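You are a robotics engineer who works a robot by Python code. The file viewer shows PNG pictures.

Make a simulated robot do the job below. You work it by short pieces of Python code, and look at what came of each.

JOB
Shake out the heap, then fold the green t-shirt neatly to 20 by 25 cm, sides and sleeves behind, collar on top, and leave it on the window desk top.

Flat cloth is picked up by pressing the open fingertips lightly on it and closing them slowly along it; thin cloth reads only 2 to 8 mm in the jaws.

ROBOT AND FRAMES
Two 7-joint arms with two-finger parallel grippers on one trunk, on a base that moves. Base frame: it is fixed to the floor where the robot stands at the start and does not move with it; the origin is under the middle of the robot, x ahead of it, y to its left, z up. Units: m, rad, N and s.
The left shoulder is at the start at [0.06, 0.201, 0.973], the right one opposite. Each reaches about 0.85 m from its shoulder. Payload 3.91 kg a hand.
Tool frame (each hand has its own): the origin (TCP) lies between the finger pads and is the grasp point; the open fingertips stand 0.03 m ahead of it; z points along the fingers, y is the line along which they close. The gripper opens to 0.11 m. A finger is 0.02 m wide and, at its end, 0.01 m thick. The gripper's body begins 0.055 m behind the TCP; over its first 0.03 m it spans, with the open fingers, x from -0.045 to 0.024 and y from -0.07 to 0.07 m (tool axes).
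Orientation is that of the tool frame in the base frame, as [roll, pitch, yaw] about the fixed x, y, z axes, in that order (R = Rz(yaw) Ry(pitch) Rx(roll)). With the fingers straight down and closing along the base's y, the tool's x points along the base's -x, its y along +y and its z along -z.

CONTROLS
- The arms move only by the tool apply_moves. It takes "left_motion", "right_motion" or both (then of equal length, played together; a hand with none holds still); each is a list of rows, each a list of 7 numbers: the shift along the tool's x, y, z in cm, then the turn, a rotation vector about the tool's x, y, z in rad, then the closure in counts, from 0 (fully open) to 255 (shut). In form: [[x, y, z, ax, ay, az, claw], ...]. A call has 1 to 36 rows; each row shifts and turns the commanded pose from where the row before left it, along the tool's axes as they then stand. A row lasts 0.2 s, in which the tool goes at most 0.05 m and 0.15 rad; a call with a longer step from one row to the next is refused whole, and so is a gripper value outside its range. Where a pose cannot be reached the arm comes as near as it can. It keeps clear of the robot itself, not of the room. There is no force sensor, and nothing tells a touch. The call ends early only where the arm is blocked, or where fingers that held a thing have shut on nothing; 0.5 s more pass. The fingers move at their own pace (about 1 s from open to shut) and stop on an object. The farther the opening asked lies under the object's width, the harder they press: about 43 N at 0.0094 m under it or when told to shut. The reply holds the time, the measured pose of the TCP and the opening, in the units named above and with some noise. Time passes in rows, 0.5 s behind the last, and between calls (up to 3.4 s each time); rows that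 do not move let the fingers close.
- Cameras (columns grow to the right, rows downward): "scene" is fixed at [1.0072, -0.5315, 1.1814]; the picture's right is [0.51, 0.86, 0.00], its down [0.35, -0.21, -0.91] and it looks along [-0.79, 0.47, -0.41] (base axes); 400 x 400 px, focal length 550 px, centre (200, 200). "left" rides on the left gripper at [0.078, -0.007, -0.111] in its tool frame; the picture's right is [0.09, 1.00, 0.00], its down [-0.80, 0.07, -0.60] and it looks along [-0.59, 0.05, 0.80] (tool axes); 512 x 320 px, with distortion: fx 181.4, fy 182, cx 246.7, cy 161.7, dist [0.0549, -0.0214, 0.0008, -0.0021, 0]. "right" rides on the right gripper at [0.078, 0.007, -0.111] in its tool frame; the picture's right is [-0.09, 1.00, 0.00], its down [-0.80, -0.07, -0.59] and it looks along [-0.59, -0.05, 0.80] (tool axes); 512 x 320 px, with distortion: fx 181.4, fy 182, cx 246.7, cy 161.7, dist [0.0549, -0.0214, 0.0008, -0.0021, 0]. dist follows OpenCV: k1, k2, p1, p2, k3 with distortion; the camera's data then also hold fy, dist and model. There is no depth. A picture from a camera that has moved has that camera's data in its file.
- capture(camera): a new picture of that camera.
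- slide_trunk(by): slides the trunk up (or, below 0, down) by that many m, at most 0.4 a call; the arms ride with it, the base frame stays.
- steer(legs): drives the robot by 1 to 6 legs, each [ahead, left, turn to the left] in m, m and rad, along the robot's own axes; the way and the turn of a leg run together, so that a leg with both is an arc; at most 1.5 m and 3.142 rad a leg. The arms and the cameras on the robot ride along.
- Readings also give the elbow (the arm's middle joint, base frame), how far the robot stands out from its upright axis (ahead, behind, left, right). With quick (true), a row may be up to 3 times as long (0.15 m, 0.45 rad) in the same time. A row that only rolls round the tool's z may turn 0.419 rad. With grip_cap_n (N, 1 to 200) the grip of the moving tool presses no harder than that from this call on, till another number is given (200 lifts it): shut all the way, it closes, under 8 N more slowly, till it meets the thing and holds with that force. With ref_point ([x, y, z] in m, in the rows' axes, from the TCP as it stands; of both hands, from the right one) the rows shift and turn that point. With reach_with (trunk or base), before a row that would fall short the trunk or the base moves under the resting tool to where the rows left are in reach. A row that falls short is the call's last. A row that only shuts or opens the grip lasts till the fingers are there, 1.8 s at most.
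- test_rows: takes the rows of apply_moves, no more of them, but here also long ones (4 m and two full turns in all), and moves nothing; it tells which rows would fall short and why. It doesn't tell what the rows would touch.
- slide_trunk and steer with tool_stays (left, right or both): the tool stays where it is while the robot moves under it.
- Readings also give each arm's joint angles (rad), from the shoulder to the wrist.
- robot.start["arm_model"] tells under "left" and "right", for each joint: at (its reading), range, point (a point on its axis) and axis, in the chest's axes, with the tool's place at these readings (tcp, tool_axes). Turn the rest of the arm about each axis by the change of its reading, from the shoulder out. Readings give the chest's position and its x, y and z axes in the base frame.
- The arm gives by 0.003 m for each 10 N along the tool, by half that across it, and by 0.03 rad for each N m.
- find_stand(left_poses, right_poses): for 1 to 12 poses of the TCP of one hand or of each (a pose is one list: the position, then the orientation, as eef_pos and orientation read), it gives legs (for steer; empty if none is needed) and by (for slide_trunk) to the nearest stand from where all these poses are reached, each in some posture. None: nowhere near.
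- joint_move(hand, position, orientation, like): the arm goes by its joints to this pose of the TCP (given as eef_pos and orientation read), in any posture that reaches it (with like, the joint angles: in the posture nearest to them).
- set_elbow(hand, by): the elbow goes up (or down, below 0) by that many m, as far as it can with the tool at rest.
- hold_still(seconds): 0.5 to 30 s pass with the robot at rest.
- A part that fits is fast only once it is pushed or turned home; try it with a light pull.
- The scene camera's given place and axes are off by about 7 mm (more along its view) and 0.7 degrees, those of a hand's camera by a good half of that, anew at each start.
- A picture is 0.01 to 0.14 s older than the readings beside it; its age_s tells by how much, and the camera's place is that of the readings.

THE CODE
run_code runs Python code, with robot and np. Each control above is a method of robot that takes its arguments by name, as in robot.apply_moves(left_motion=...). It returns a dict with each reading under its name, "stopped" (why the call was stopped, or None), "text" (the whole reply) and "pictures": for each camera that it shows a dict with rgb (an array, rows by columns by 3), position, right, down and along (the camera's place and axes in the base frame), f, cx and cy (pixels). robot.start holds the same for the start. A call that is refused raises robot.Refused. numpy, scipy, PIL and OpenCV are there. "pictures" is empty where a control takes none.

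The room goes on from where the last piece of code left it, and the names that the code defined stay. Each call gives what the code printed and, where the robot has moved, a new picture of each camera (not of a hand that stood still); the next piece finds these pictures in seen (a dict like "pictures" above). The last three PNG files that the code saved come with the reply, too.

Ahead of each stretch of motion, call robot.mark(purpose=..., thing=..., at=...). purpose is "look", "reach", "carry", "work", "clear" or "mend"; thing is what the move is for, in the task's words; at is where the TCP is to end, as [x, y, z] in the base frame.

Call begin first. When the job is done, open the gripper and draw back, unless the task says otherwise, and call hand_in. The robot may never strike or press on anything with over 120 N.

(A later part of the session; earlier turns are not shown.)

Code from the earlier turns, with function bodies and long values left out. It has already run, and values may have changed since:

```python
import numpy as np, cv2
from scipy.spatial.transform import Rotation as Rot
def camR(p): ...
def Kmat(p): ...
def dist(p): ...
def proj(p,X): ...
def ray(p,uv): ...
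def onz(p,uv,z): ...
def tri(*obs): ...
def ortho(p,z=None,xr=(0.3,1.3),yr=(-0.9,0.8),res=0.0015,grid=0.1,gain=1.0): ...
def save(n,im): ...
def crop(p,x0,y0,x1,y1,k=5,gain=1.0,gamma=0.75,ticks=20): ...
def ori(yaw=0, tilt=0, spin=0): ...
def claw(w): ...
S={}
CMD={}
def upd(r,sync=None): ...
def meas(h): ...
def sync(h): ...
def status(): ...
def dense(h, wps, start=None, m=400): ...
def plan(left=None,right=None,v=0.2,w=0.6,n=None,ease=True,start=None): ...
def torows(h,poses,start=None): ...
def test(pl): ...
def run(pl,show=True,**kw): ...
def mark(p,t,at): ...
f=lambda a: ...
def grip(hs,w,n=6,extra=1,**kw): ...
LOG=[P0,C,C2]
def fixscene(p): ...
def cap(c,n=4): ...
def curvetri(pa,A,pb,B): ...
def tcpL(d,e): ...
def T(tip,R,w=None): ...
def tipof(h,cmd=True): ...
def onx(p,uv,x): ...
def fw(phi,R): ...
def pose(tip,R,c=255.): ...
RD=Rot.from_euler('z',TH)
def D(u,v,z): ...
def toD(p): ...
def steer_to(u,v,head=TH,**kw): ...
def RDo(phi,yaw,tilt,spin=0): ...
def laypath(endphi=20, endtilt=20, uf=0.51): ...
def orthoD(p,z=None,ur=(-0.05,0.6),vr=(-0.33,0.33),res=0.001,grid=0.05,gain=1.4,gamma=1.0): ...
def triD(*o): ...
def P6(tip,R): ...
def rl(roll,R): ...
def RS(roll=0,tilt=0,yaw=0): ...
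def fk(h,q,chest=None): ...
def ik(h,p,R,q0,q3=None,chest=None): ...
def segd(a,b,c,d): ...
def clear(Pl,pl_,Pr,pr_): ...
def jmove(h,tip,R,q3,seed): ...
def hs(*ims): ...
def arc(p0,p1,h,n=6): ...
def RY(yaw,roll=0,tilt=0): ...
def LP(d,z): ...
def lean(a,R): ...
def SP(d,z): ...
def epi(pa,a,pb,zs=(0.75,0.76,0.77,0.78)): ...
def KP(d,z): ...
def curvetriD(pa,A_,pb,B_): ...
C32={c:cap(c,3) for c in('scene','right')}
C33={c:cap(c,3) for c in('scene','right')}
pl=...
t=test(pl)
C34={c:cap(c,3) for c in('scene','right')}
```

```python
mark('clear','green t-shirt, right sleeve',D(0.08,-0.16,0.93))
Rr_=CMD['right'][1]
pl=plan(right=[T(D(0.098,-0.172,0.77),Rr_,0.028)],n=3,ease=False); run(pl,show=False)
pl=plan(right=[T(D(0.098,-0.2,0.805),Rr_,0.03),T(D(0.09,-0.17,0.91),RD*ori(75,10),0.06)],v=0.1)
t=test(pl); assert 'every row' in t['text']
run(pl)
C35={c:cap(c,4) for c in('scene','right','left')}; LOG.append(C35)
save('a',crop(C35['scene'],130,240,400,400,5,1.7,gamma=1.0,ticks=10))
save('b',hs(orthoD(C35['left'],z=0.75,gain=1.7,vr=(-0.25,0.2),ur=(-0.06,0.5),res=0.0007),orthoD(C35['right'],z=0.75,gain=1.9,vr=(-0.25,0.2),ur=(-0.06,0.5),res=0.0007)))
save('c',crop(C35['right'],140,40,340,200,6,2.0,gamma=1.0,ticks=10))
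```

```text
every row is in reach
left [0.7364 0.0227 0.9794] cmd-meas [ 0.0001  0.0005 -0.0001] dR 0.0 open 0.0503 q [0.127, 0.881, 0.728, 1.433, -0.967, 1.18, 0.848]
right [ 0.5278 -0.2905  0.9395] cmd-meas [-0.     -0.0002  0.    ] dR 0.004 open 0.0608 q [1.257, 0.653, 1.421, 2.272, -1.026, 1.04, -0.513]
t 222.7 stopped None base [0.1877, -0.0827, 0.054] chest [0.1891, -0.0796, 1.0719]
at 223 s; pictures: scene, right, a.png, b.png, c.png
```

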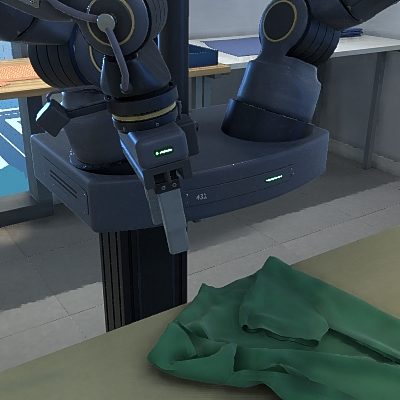

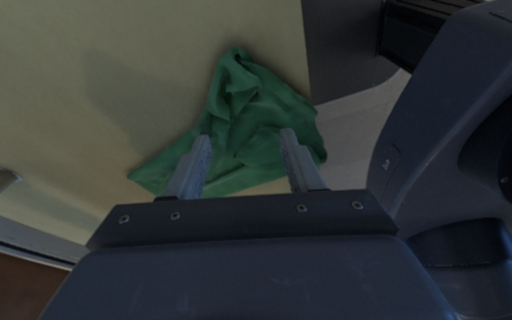

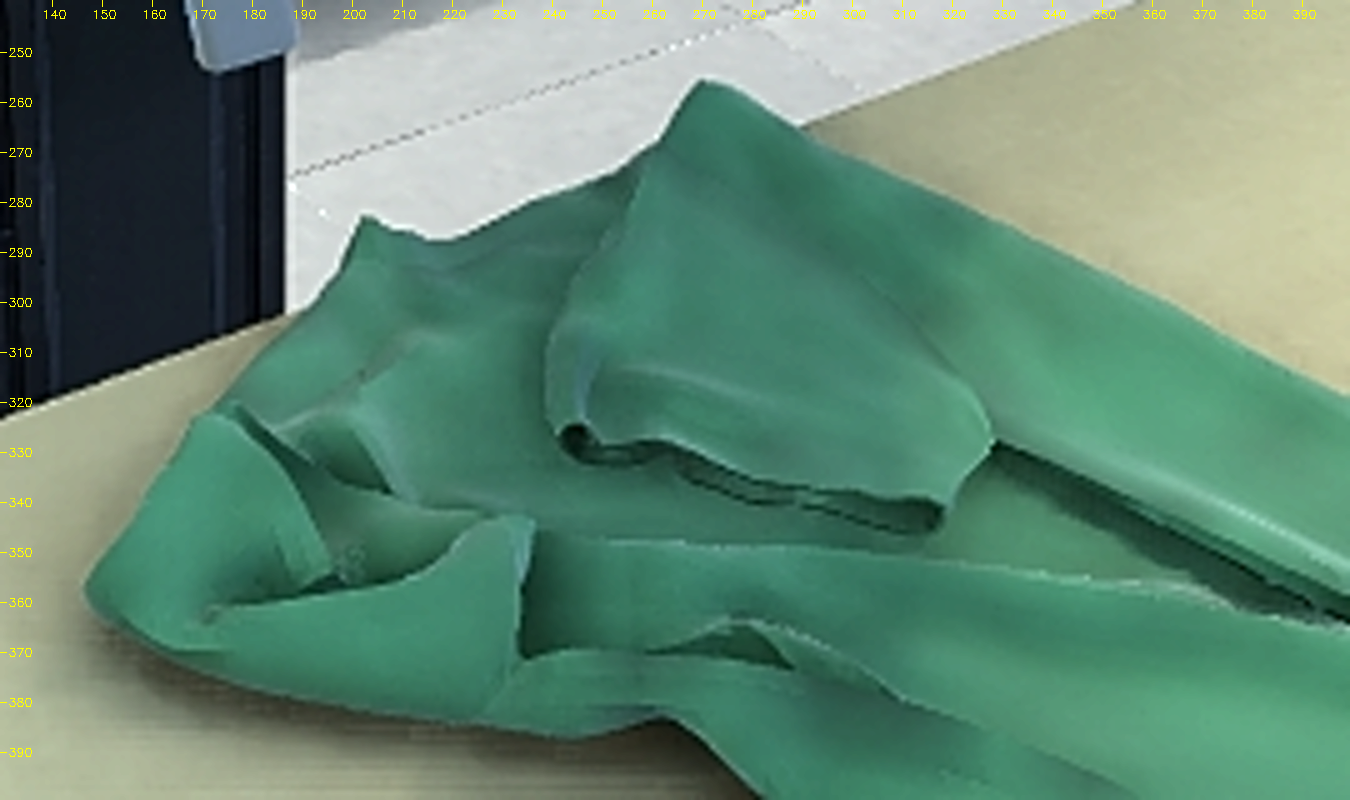

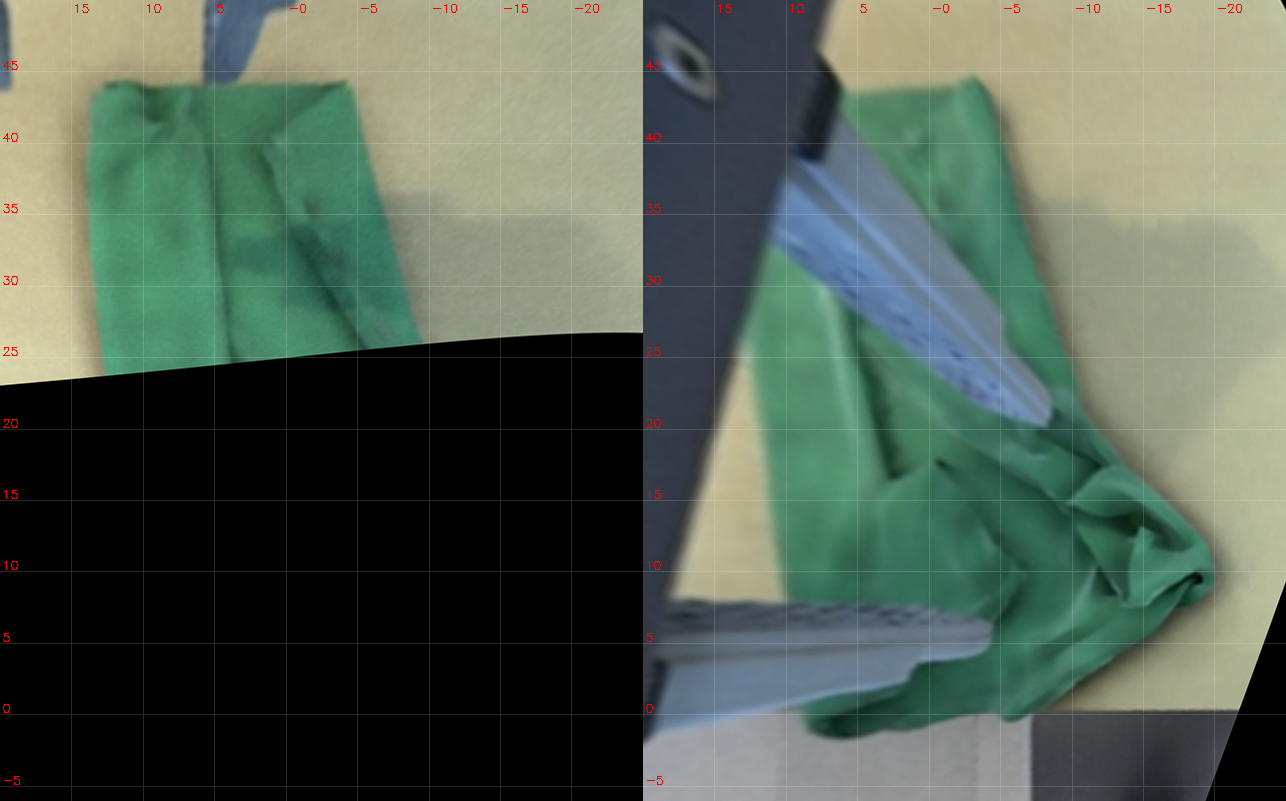

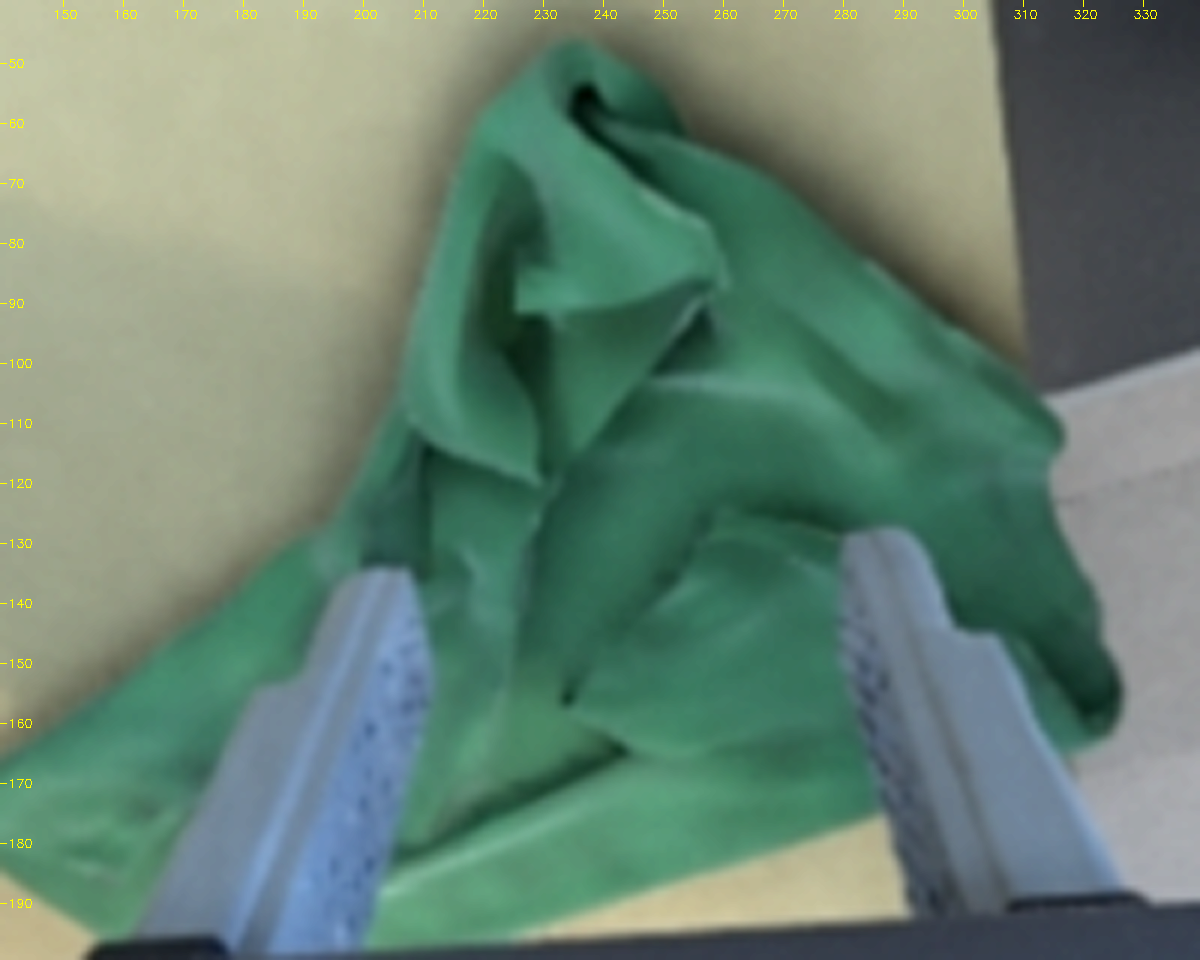

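```python
sc,Rr=C35['scene'],C35['right']
print('top corner',triD((sc,(176,321)),(Rr,(260,87))))
print('under corner',triD((sc,(236,343)),(Rr,(230,120))))
print('front lip',triD((sc,(195,355)),(Rr,(226,91))))
curvetriD(sc,[(170,323),(160,337),(150,352)],Rr,[(258,80),(248,72),(238,62),(234,52),(237,46)])
print('L corner',triD((sc,(270.5,255.5)),(Rr,(324,160))))
print('R neck',triD((sc,(203,283)),(Rr,(316.5,112))))
save('a',crop(sc,140,305,250,395,10,1.9,gamma=1.0,ticks=10))
```

```text
top corner (array([ 0.0745, -0.153 ,  0.78  ]), [array([ 2.3, -1.5]), array([-0.3, -2.6])])
under corner (array([ 0.1395, -0.1114,  0.7709]), [array([ 1.3, -1.2]), array([-0.2, -1.3])])
front lip (array([ 0.1257, -0.1585,  0.7657]), [array([ 2.4, -1.6]), array([-0.4, -2.4])])
(170, 323) [ 0.0788 -0.1673  0.7832] [254.  77.] 0.0
(160, 337) [ 0.0918 -0.1885  0.7798] [239.  63.] 0.0
(150, 352) [ 0.0903 -0.2017  0.7629] [236.  47.] 0.0
L corner (array([-0.0078,  0.0627,  0.7633]), [array([-0.5,  0.8]), array([0.2, 0.6])])
R neck (array([-0.0015, -0.0663,  0.7626]), [array([-0.1,  0. ]), array([0., 0.])])
at 223 s; pictures: a.png
```

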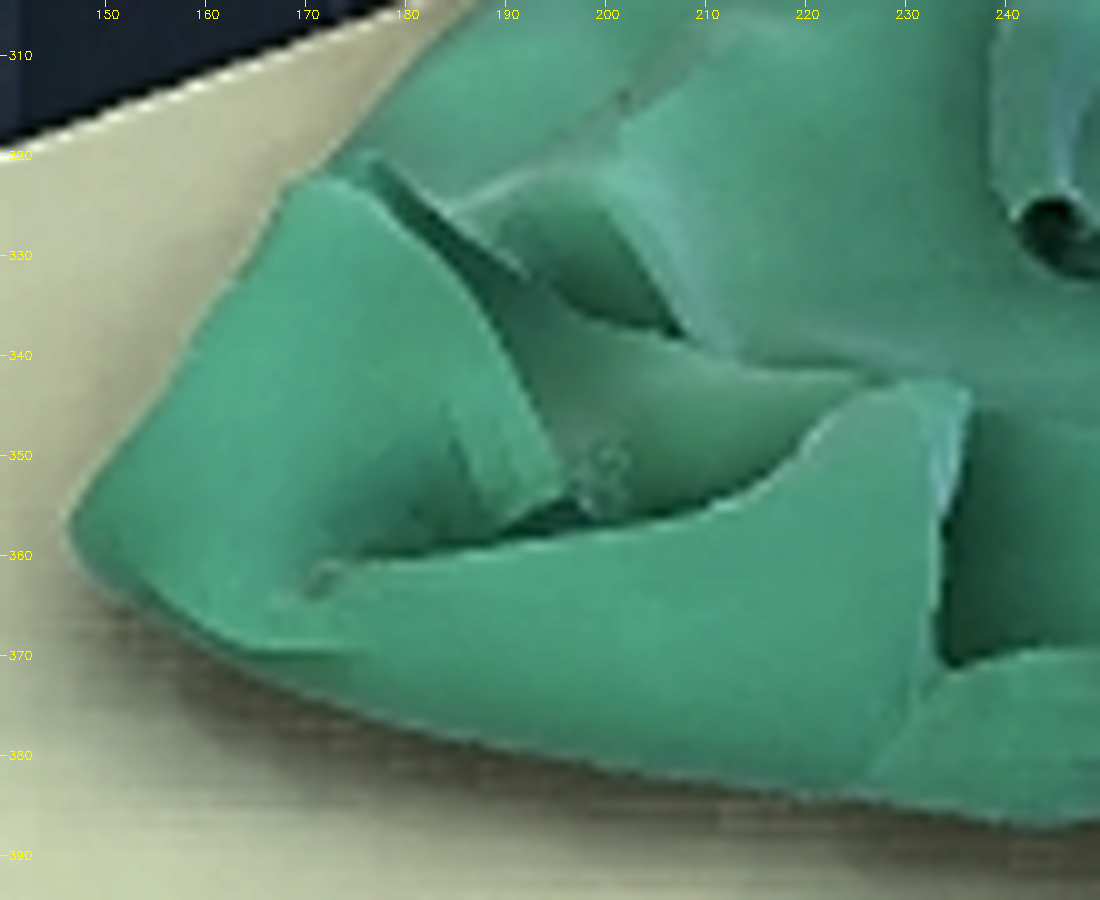

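```python
RG=RD*Rot.from_euler('z',15,degrees=True)*fw(20,ori(90,-5))
RLp=lean(14,RY(10))
mark('mend','green t-shirt, seam corner of the right sleeve and the left shoulder',D(0.075,-0.163,0.80))
G=np.array([0.083,-0.162,0.771])
pl=plan(left=[T(D(0.15,0.1,0.88),lean(8,RY(5)),0.04),T(D(0.065,0.087,0.81),RLp,0.036)],
        right=[T(D(0.075,-0.167,0.865),RG,0.045),T(D(*G)-RG.apply([0,0,0.045]),RG,0.036)],v=0.15)
t=test(pl); assert 'every row' in t['text']
run(pl)
C36={c:cap(c,3) for c in('scene','right','left')}; LOG.append(C36)
save('a',crop(C36['right'],160,30,340,200,6,2.0,gamma=1.0,ticks=10))
save('b',orthoD(C36['left'],z=0.75,gain=1.9,vr=(-0.1,0.2),ur=(-0.06,0.25),res=0.0004,grid=0.02))
```

```text
every row is in reach
left [ 0.4992 -0.0296  0.8391] cmd-meas [-0.0001 -0.0001  0.    ] dR 0.001 open 0.0351 q [0.033, 1.007, 0.588, 2.018, -0.948, 0.916, 1.477]
right [ 0.4953 -0.2791  0.8414] cmd-meas [-0.0001 -0.0004 -0.0002] dR 0.002 open 0.0367 q [1.035, 0.934, 0.962, 2.623, -2.185, 1.077, -0.136]
t 226.1 stopped None base [0.1877, -0.0827, 0.054] chest [0.1889, -0.0798, 1.0724]
at 226 s; pictures: scene, right, left, a.png, b.png
```

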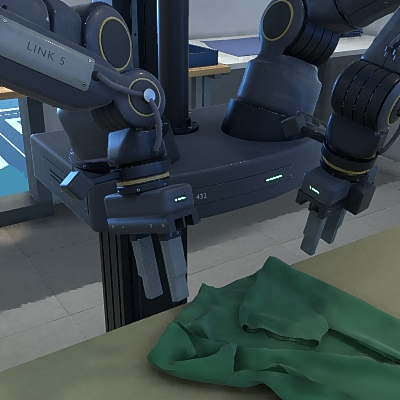

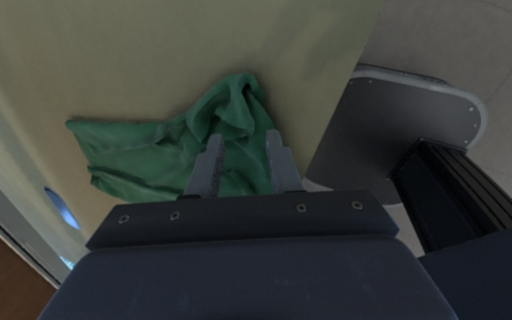

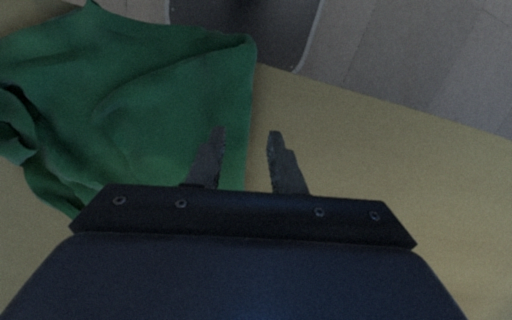

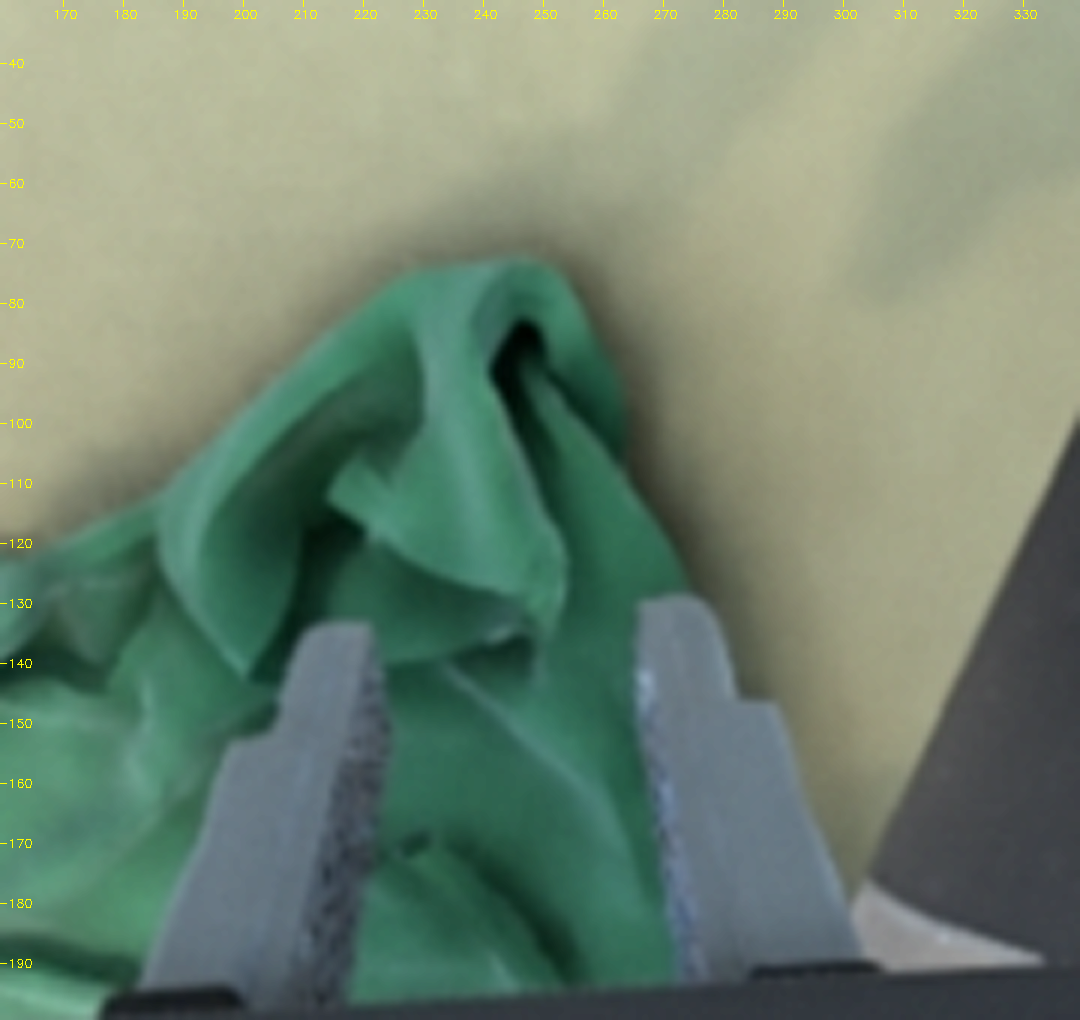

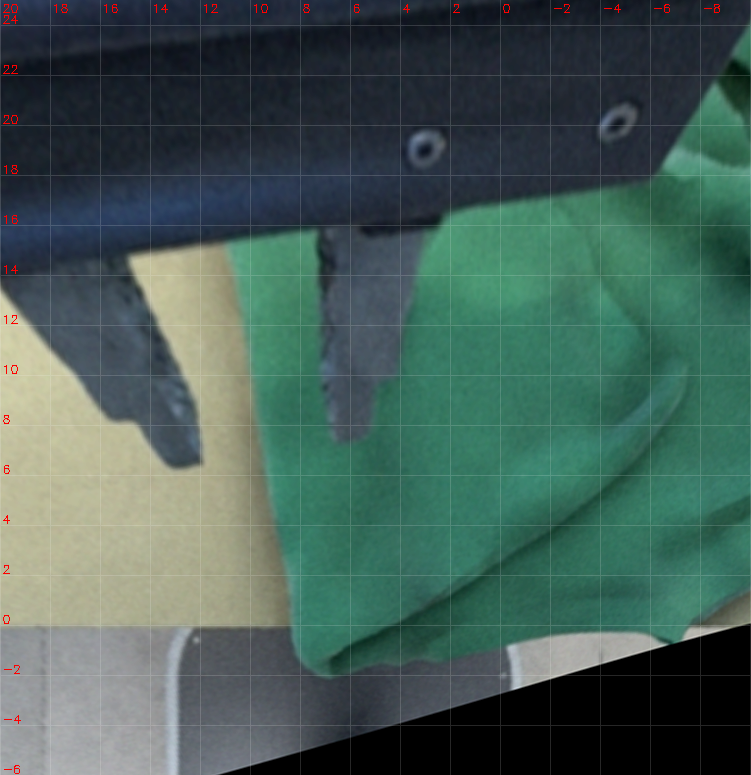

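```python
status()
C37={c:cap(c,4) for c in ['scene','left','right']}
save('a.png',crop(C37['scene'],60,120,400,400,3,1.3))
save('b.png',crop(C37['right'],0,0,512,320,2,1.3))
save('c.png',crop(C37['left'],0,0,512,320,2,1.3))
```

```text
left [ 0.4992 -0.0296  0.8391] cmd-meas [-0.0001 -0.0001  0.    ] dR 0.001 open 0.0351 q [0.033, 1.007, 0.588, 2.018, -0.948, 0.916, 1.477]
right [ 0.4953 -0.2791  0.8414] cmd-meas [-0.0001 -0.0004 -0.0002] dR 0.002 open 0.0367 q [1.035, 0.934, 0.962, 2.623, -2.185, 1.077, -0.136]
t 226.1 stopped None base [0.1877, -0.0827, 0.054] chest [0.1889, -0.0798, 1.0724]
at 226 s; pictures: a.png.png, b.png.png, c.png.png
```

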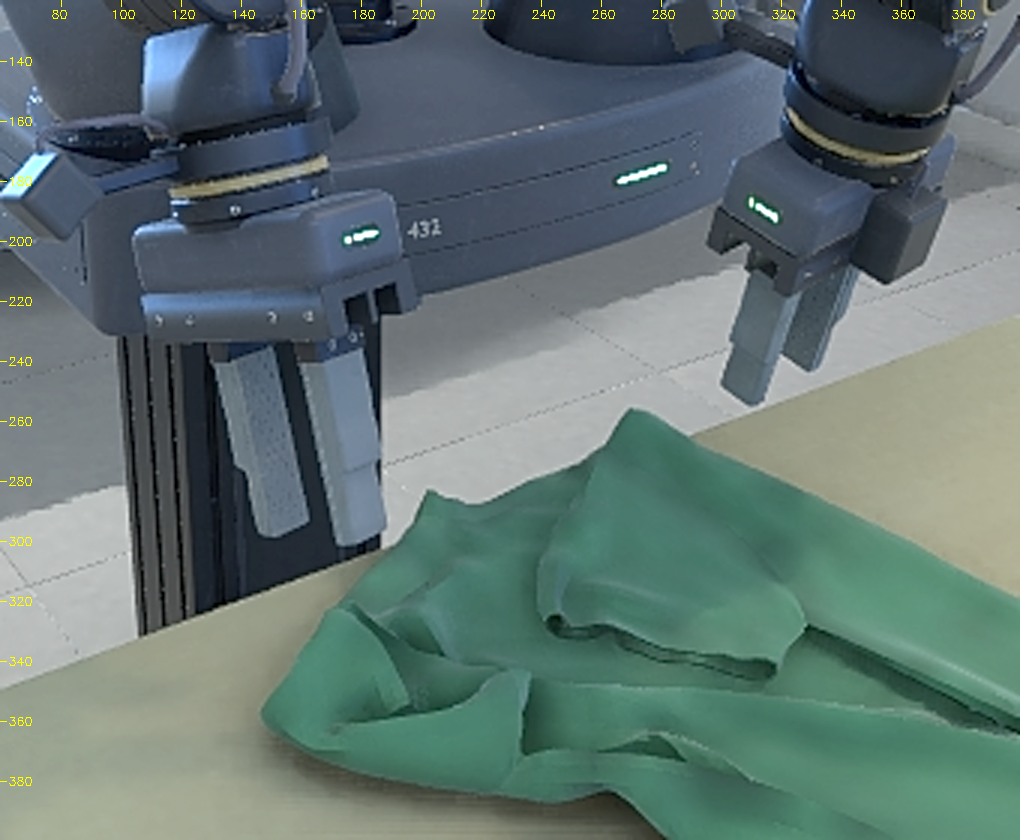

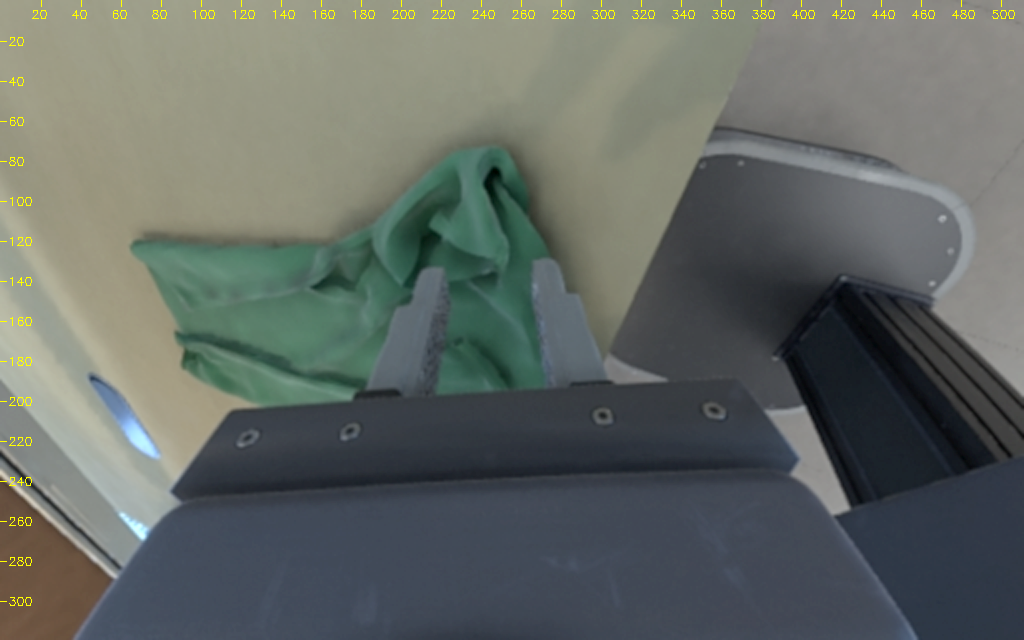

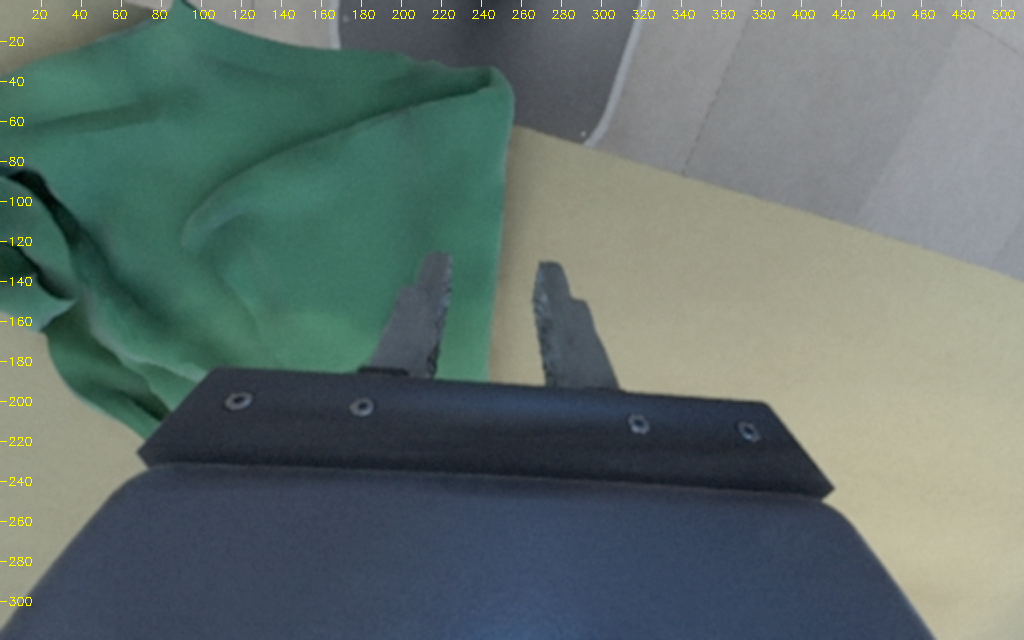

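```python
print(G, toD(tipof('right')), toD(tipof('left')))
print('RG axes in desk', (RD.inv()*RG).as_matrix().round(2))
print('RLp axes in desk', (RD.inv()*RLp).as_matrix().round(2))
im=crop(C37['right'],160,55,310,195,6,1.5)
# draw planned finger tips
p=C37['right']
Gb=D(*G)
for s in (-1,1):
    for dx in (-0.01,0.01):
        X=Gb+RG.apply([dx,s*0.018,0]); uv=proj(p,X)[0]
        cv2.circle(im,(int((uv[0]-160+.5)*6),int((uv[1]-55+.5)*6)),4,(255,0,0),-1)
save('a',im)
save('b',hs(orthoD(C37['scene'],res=0.001),orthoD(C37['right'],res=0.001)))
save('c',crop(C37['scene'],130,280,260,400,8,1.4))
```

```text
[ 0.083 -0.162  0.771] [ 0.0672 -0.1622  0.8131] [0.065 0.087 0.81 ]
RG axes in desk [[ 0.23 -0.91  0.35]
 [-0.97 -0.24  0.  ]
 [ 0.08 -0.34 -0.94]]
RLp axes in desk [[-0.96 -0.17 -0.24]
 [-0.17  0.98  0.  ]
 [ 0.24  0.04 -0.97]]
at 226 s; pictures: a.png, b.png, c.png
```

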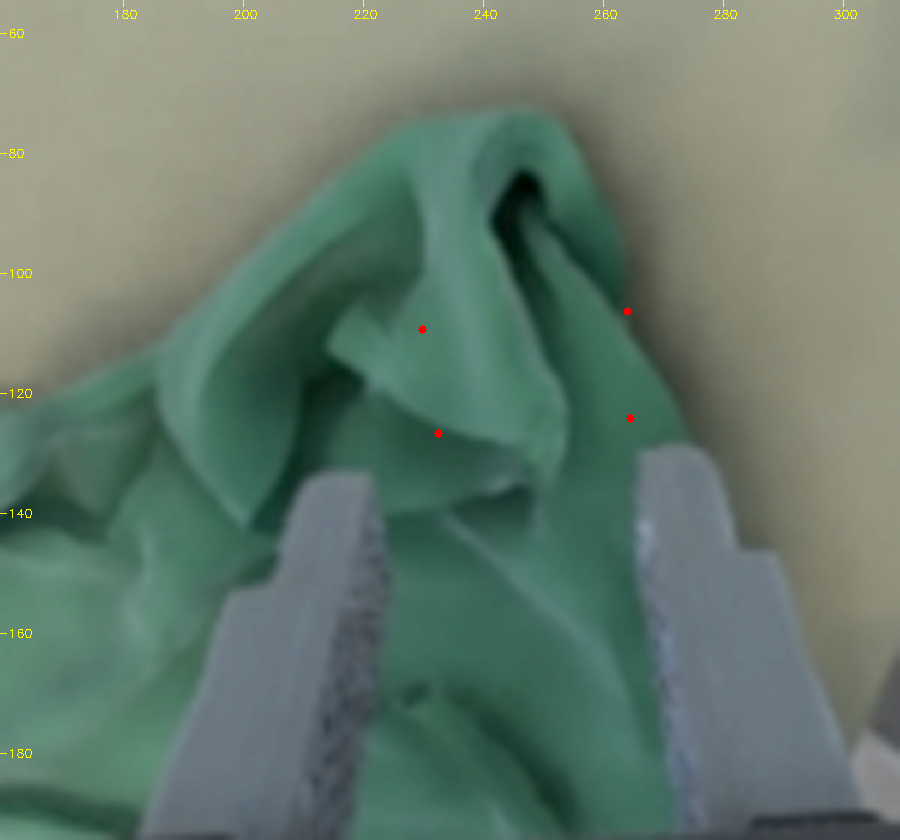

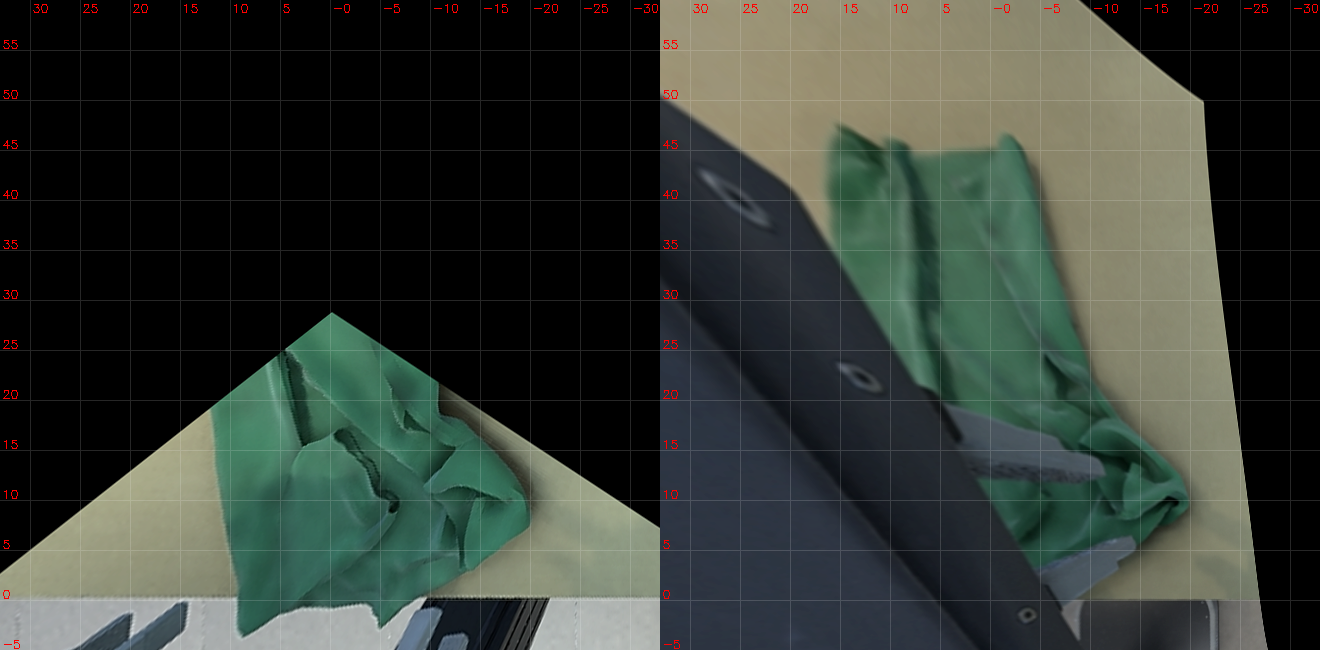

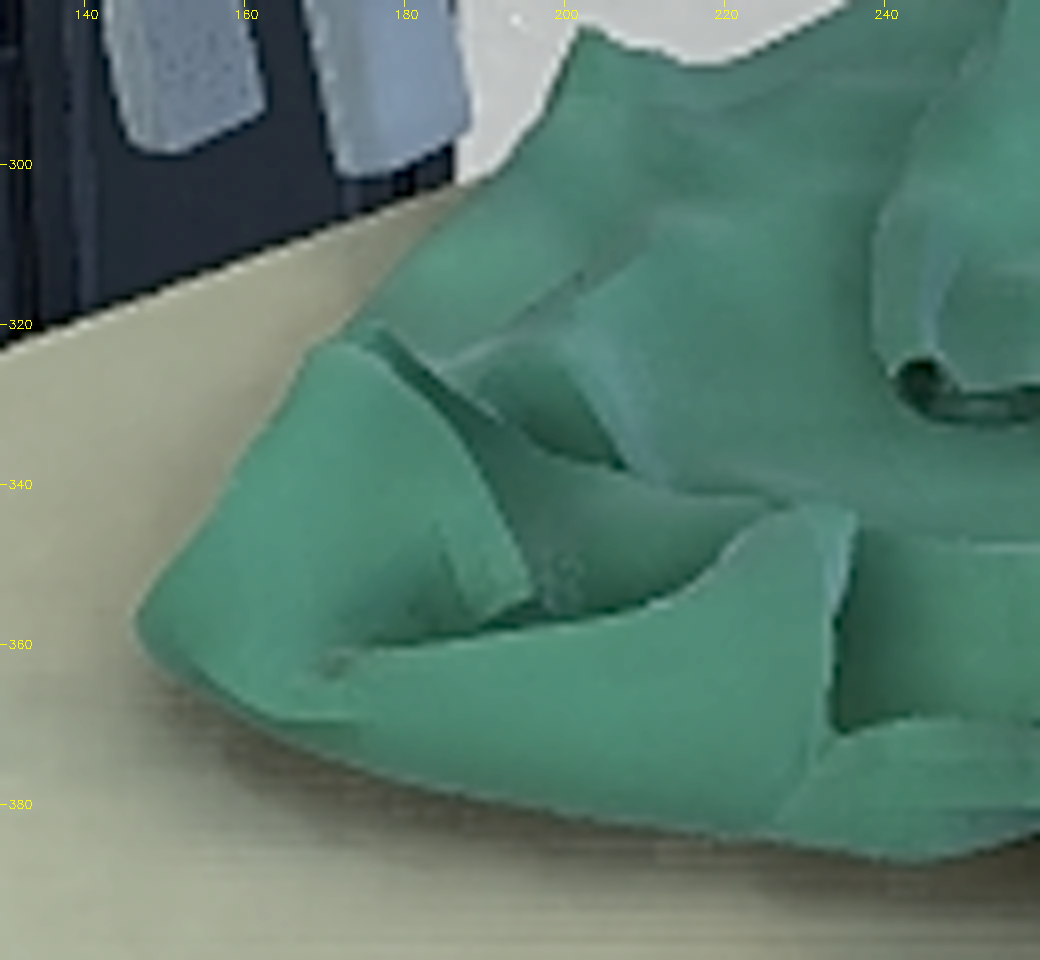

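```python
mark('mend','right sleeve corner and left fold of the green t-shirt',T(D(0.082,-0.163,0.767),RG)[0])
pl=plan(left=[T(D(0.065,0.084,0.744),RLp,0.036)],right=[T(D(0.082,-0.163,0.767),RG,0.036)],v=0.1)
r=test(pl)
if 'every row' in r['text']:
    run(pl)
    pl=plan(left=[T(D(0.065,0.080,0.744),RLp,0.0)],right=[T(D(0.082,-0.163,0.767),RG,0.0)],n=7,ease=False)
    run(pl,show=False); grip(['left','right'],0.0,n=1,extra=0)
C38={c:cap(c,4) for c in ['scene','left','right']}
save('a',crop(C38['scene'],110,230,360,400,4,1.3))
save('b',crop(C38['right'],140,30,350,200,4,1.5))
save('c',crop(C38['left'],140,30,350,200,4,1.5))
```

```text
every row is in reach
left [ 0.499  -0.0322  0.7756] cmd-meas [ 0.0002 -0.0005 -0.0025] dR 0.005 open 0.0351 q [0.01, 1.159, 0.466, 1.972, -1.084, 0.796, 1.532]
right [ 0.5105 -0.2794  0.7951] cmd-meas [-0.0004 -0.0002 -0.    ] dR 0.003 open 0.0359 q [1.021, 1.101, 0.806, 2.525, -2.374, 1.107, -0.138]
t 228.1 stopped None base [0.1876, -0.0827, 0.054] chest [0.1887, -0.0797, 1.0715]
left [ 0.5    -0.0374  0.7752] cmd-meas [-0.0006  0.0007 -0.0021] dR 0.007 open 0.0039 q [-0.002, 1.166, 0.466, 1.962, -1.079, 0.794, 1.541]
right [ 0.5105 -0.2798  0.7957] cmd-meas [-0.0004  0.0002 -0.0006] dR 0.005 open 0.0027 q [1.025, 1.096, 0.806, 2.527, -2.374, 1.101, -0.138]
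t 241.2 stopped None base [0.1877, -0.0827, 0.054] chest [0.1887, -0.0798, 1.0715]
at 241 s; pictures: scene, right, left, a.png, b.png, c.png
```

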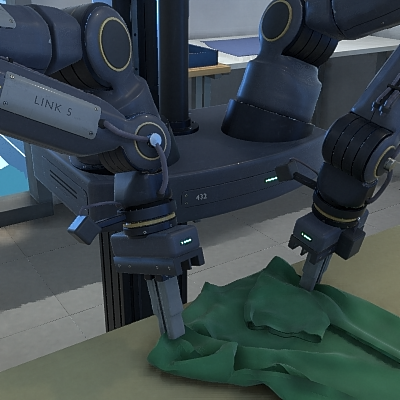

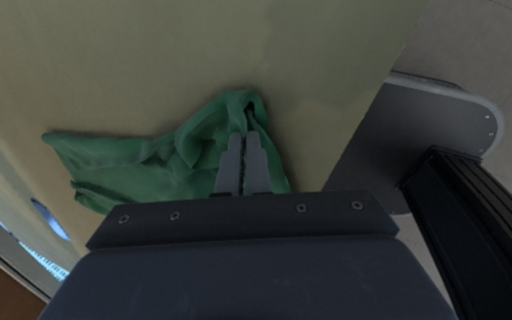

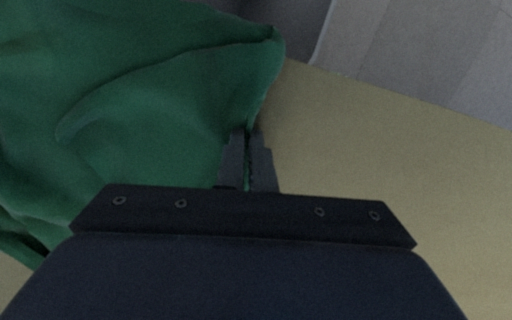

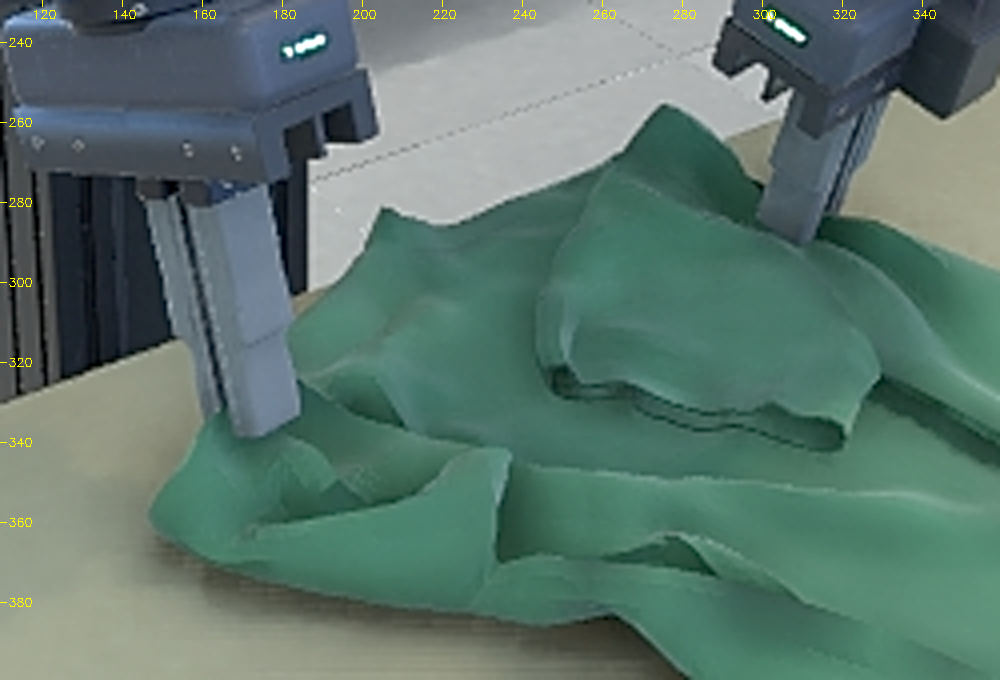

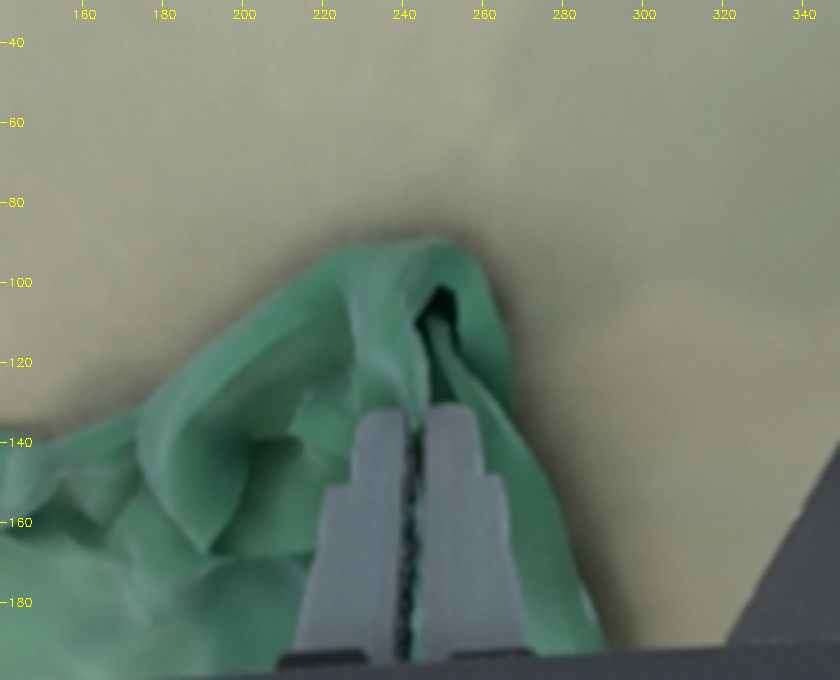

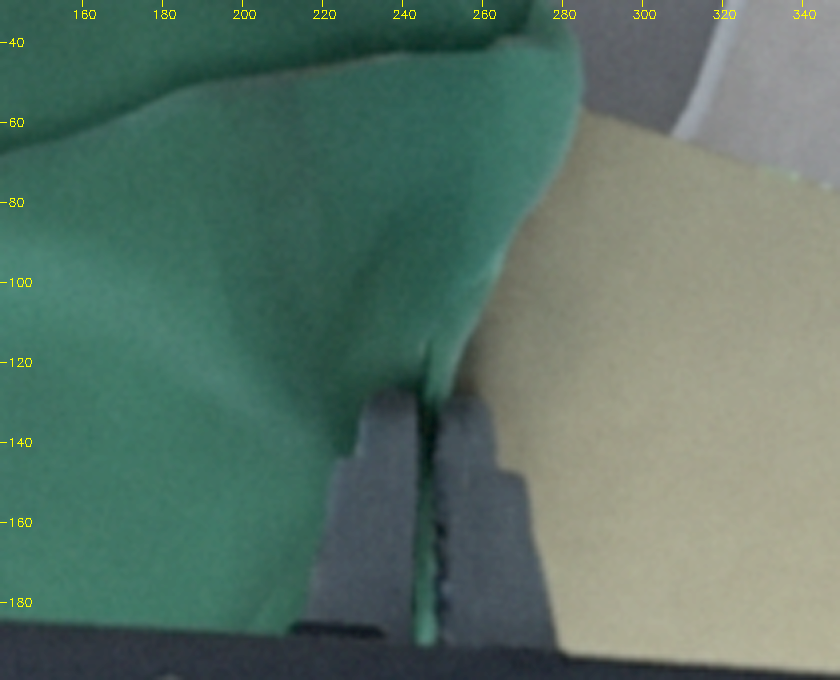

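```python
mark('mend','straighten the top of the green t-shirt',T(D(0.061,0.125,0.749),RLp)[0])
RG2=RD*Rot.from_euler('z',8,degrees=True)*fw(15,ori(90,-5))
pl=plan(left=[T(D(0.064,0.095,0.750),RLp),T(D(0.061,0.125,0.749),RLp)],right=[T(D(0.082,-0.16,0.785),RG),T(D(0.085,-0.145,0.805),RG2)],v=0.06)
r=test(pl)
if 'every row' in r['text']:
    run(pl)
C39={c:cap(c,4) for c in ['scene','left','right']}
save('a',crop(C39['scene'],110,230,400,400,4,1.3))
save('b',hs(orthoD(C39['scene'],ur=(-0.06,0.5)),orthoD(C39['right'],ur=(-0.06,0.5))))
save('c',crop(C39['left'],0,0,400,240,3,1.6))
```

```text
every row is in reach
left [0.4933 0.0085 0.7783] cmd-meas [-0.     -0.0004 -0.0002] dR 0.007 open 0.0035 q [0.093, 1.084, 0.429, 2.053, -1.105, 0.756, 1.482]
right [ 0.5151 -0.2588  0.8347] cmd-meas [-0.0004 -0.0009 -0.0008] dR 0.004 open 0.0027 q [0.859, 1.011, 0.974, 2.501, -1.983, 1.187, -0.061]
t 242.8 stopped None base [0.1877, -0.0827, 0.054] chest [0.1891, -0.0795, 1.0715]
at 243 s; pictures: scene, right, left, a.png, b.png, c.png
```

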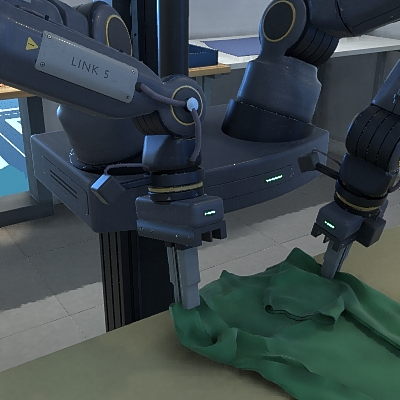

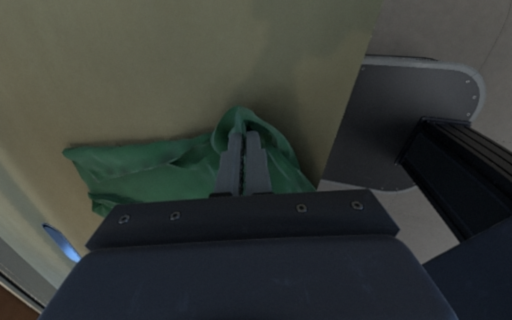

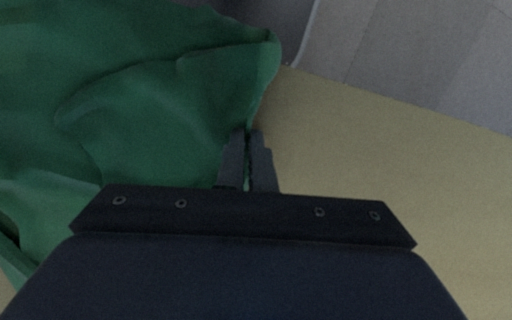

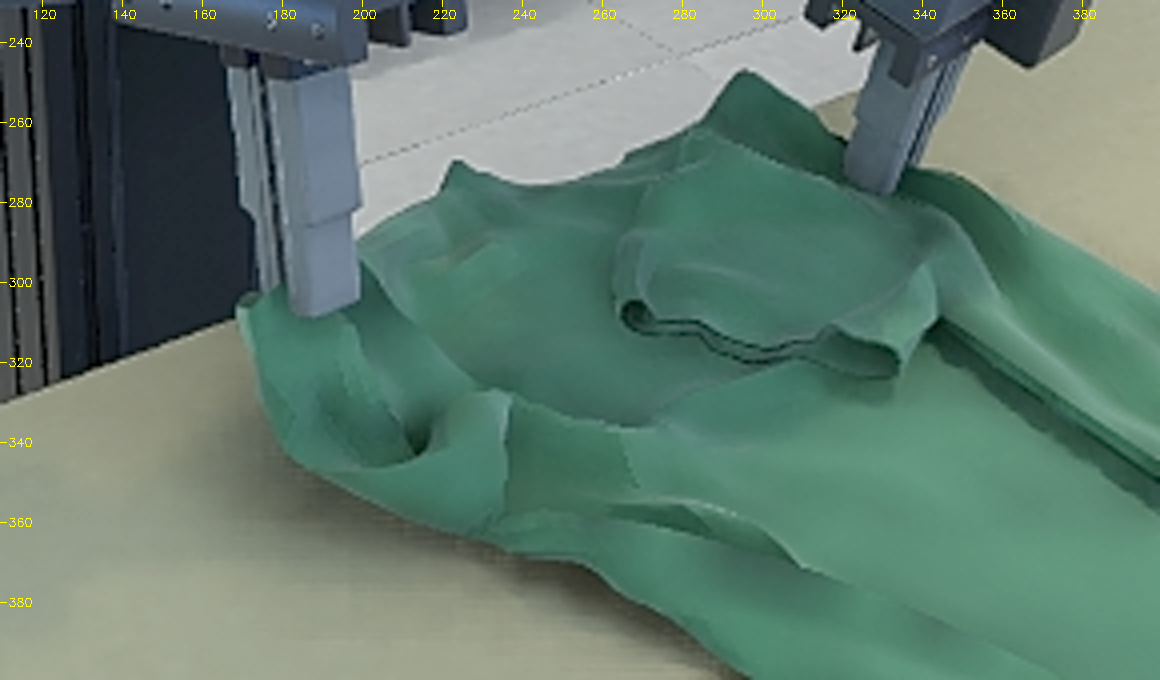

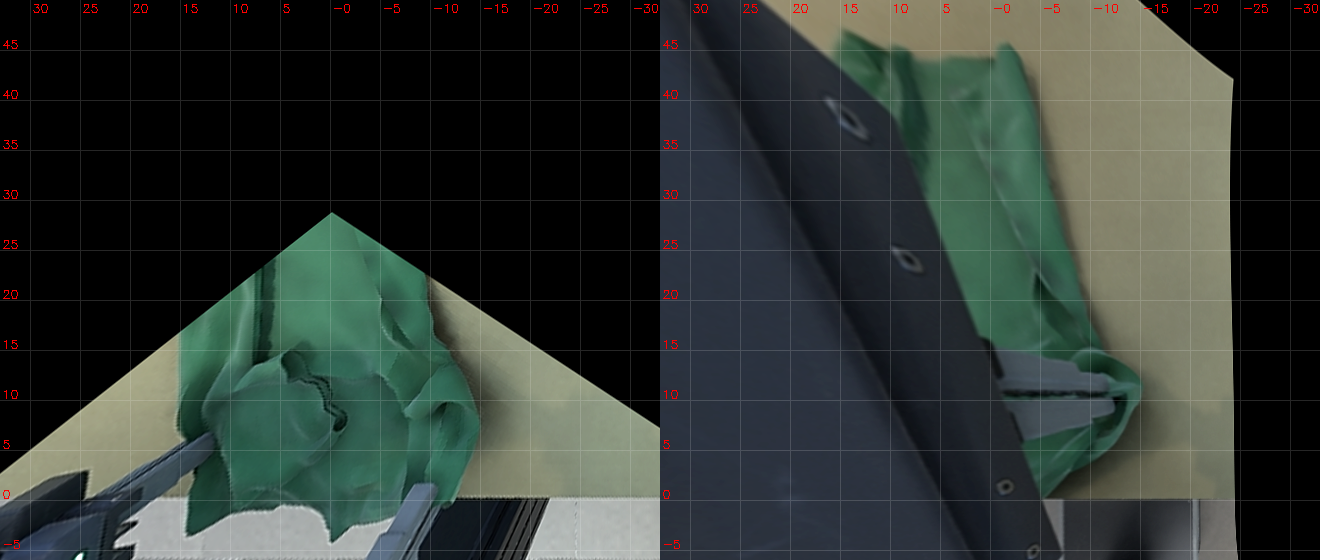

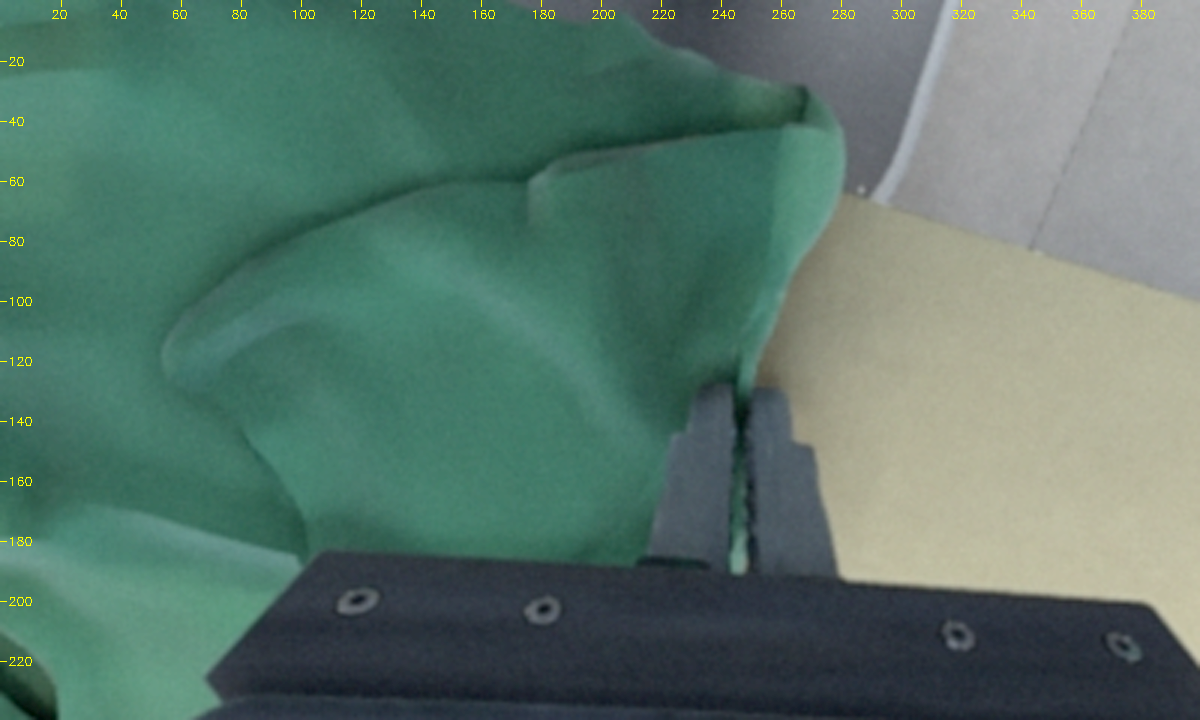

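```python
RH=RS(0,27)
wl=[T(D(0.061,0.127,0.748),RLp,0.02),T(D(0.061,0.148,0.755),RLp,0.022),T(D(0.075,0.155,0.80),RLp,0.024),T(D(0.22,0.10,0.85),RS(0,12),0.03),T(D(0.365,0.02,0.815),RH,0.03)]
pl=plan(left=wl,v=0.2)
r=test(pl)
pl2=plan(left=wl+[T(D(0.40,0.012,0.752),RH,0.03),T(D(0.435,0.012,0.752),RH,0.03)],v=0.2)
r2=test(pl2)
```

```text
every row is in reach
every row is in reach
at 243 s; pictures: scene
```

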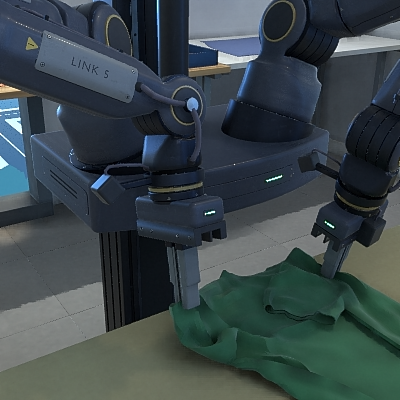

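```python
mark('clear','left fold of the green t-shirt',wl[2][0])
run(plan(left=wl[:2],v=0.05,n=5,ease=False),show=False)
mark('reach','right hem flap corner of the green t-shirt',wl[-1][0])
run(plan(left=wl[2:],v=0.2))
C40={c:cap(c,4) for c in ['scene','left','right']}
print(toD(S['left_elbow']),toD(S['right_elbow']))
save('a',crop(C40['scene'],110,230,400,400,4,1.3))
save('b',hs(orthoD(C40['left'],ur=(-0.06,0.55)),orthoD(C40['right'],ur=(-0.06,0.55))))
save('c',crop(C40['left'],60,0,460,240,3,1.6))
```

```text
left [ 0.7812 -0.0836  0.842 ] cmd-meas [-0.0002  0.0001 -0.0003] dR 0.005 open 0.0296 q [-0.195, 1.206, 0.389, 1.393, -1.491, 0.789, 1.431]
right [ 0.5149 -0.2595  0.8344] cmd-meas [-0.0002 -0.0002 -0.0005] dR 0.005 open 0.0027 q [0.86, 1.014, 0.969, 2.501, -1.991, 1.187, -0.059]
t 247.2 stopped None base [0.1876, -0.0827, 0.054] chest [0.1894, -0.0799, 1.0726]
[0.1274 0.2393 1.2069] [ 0.0075 -0.4138  1.166 ]
at 247 s; pictures: scene, left, a.png, b.png, c.png
```

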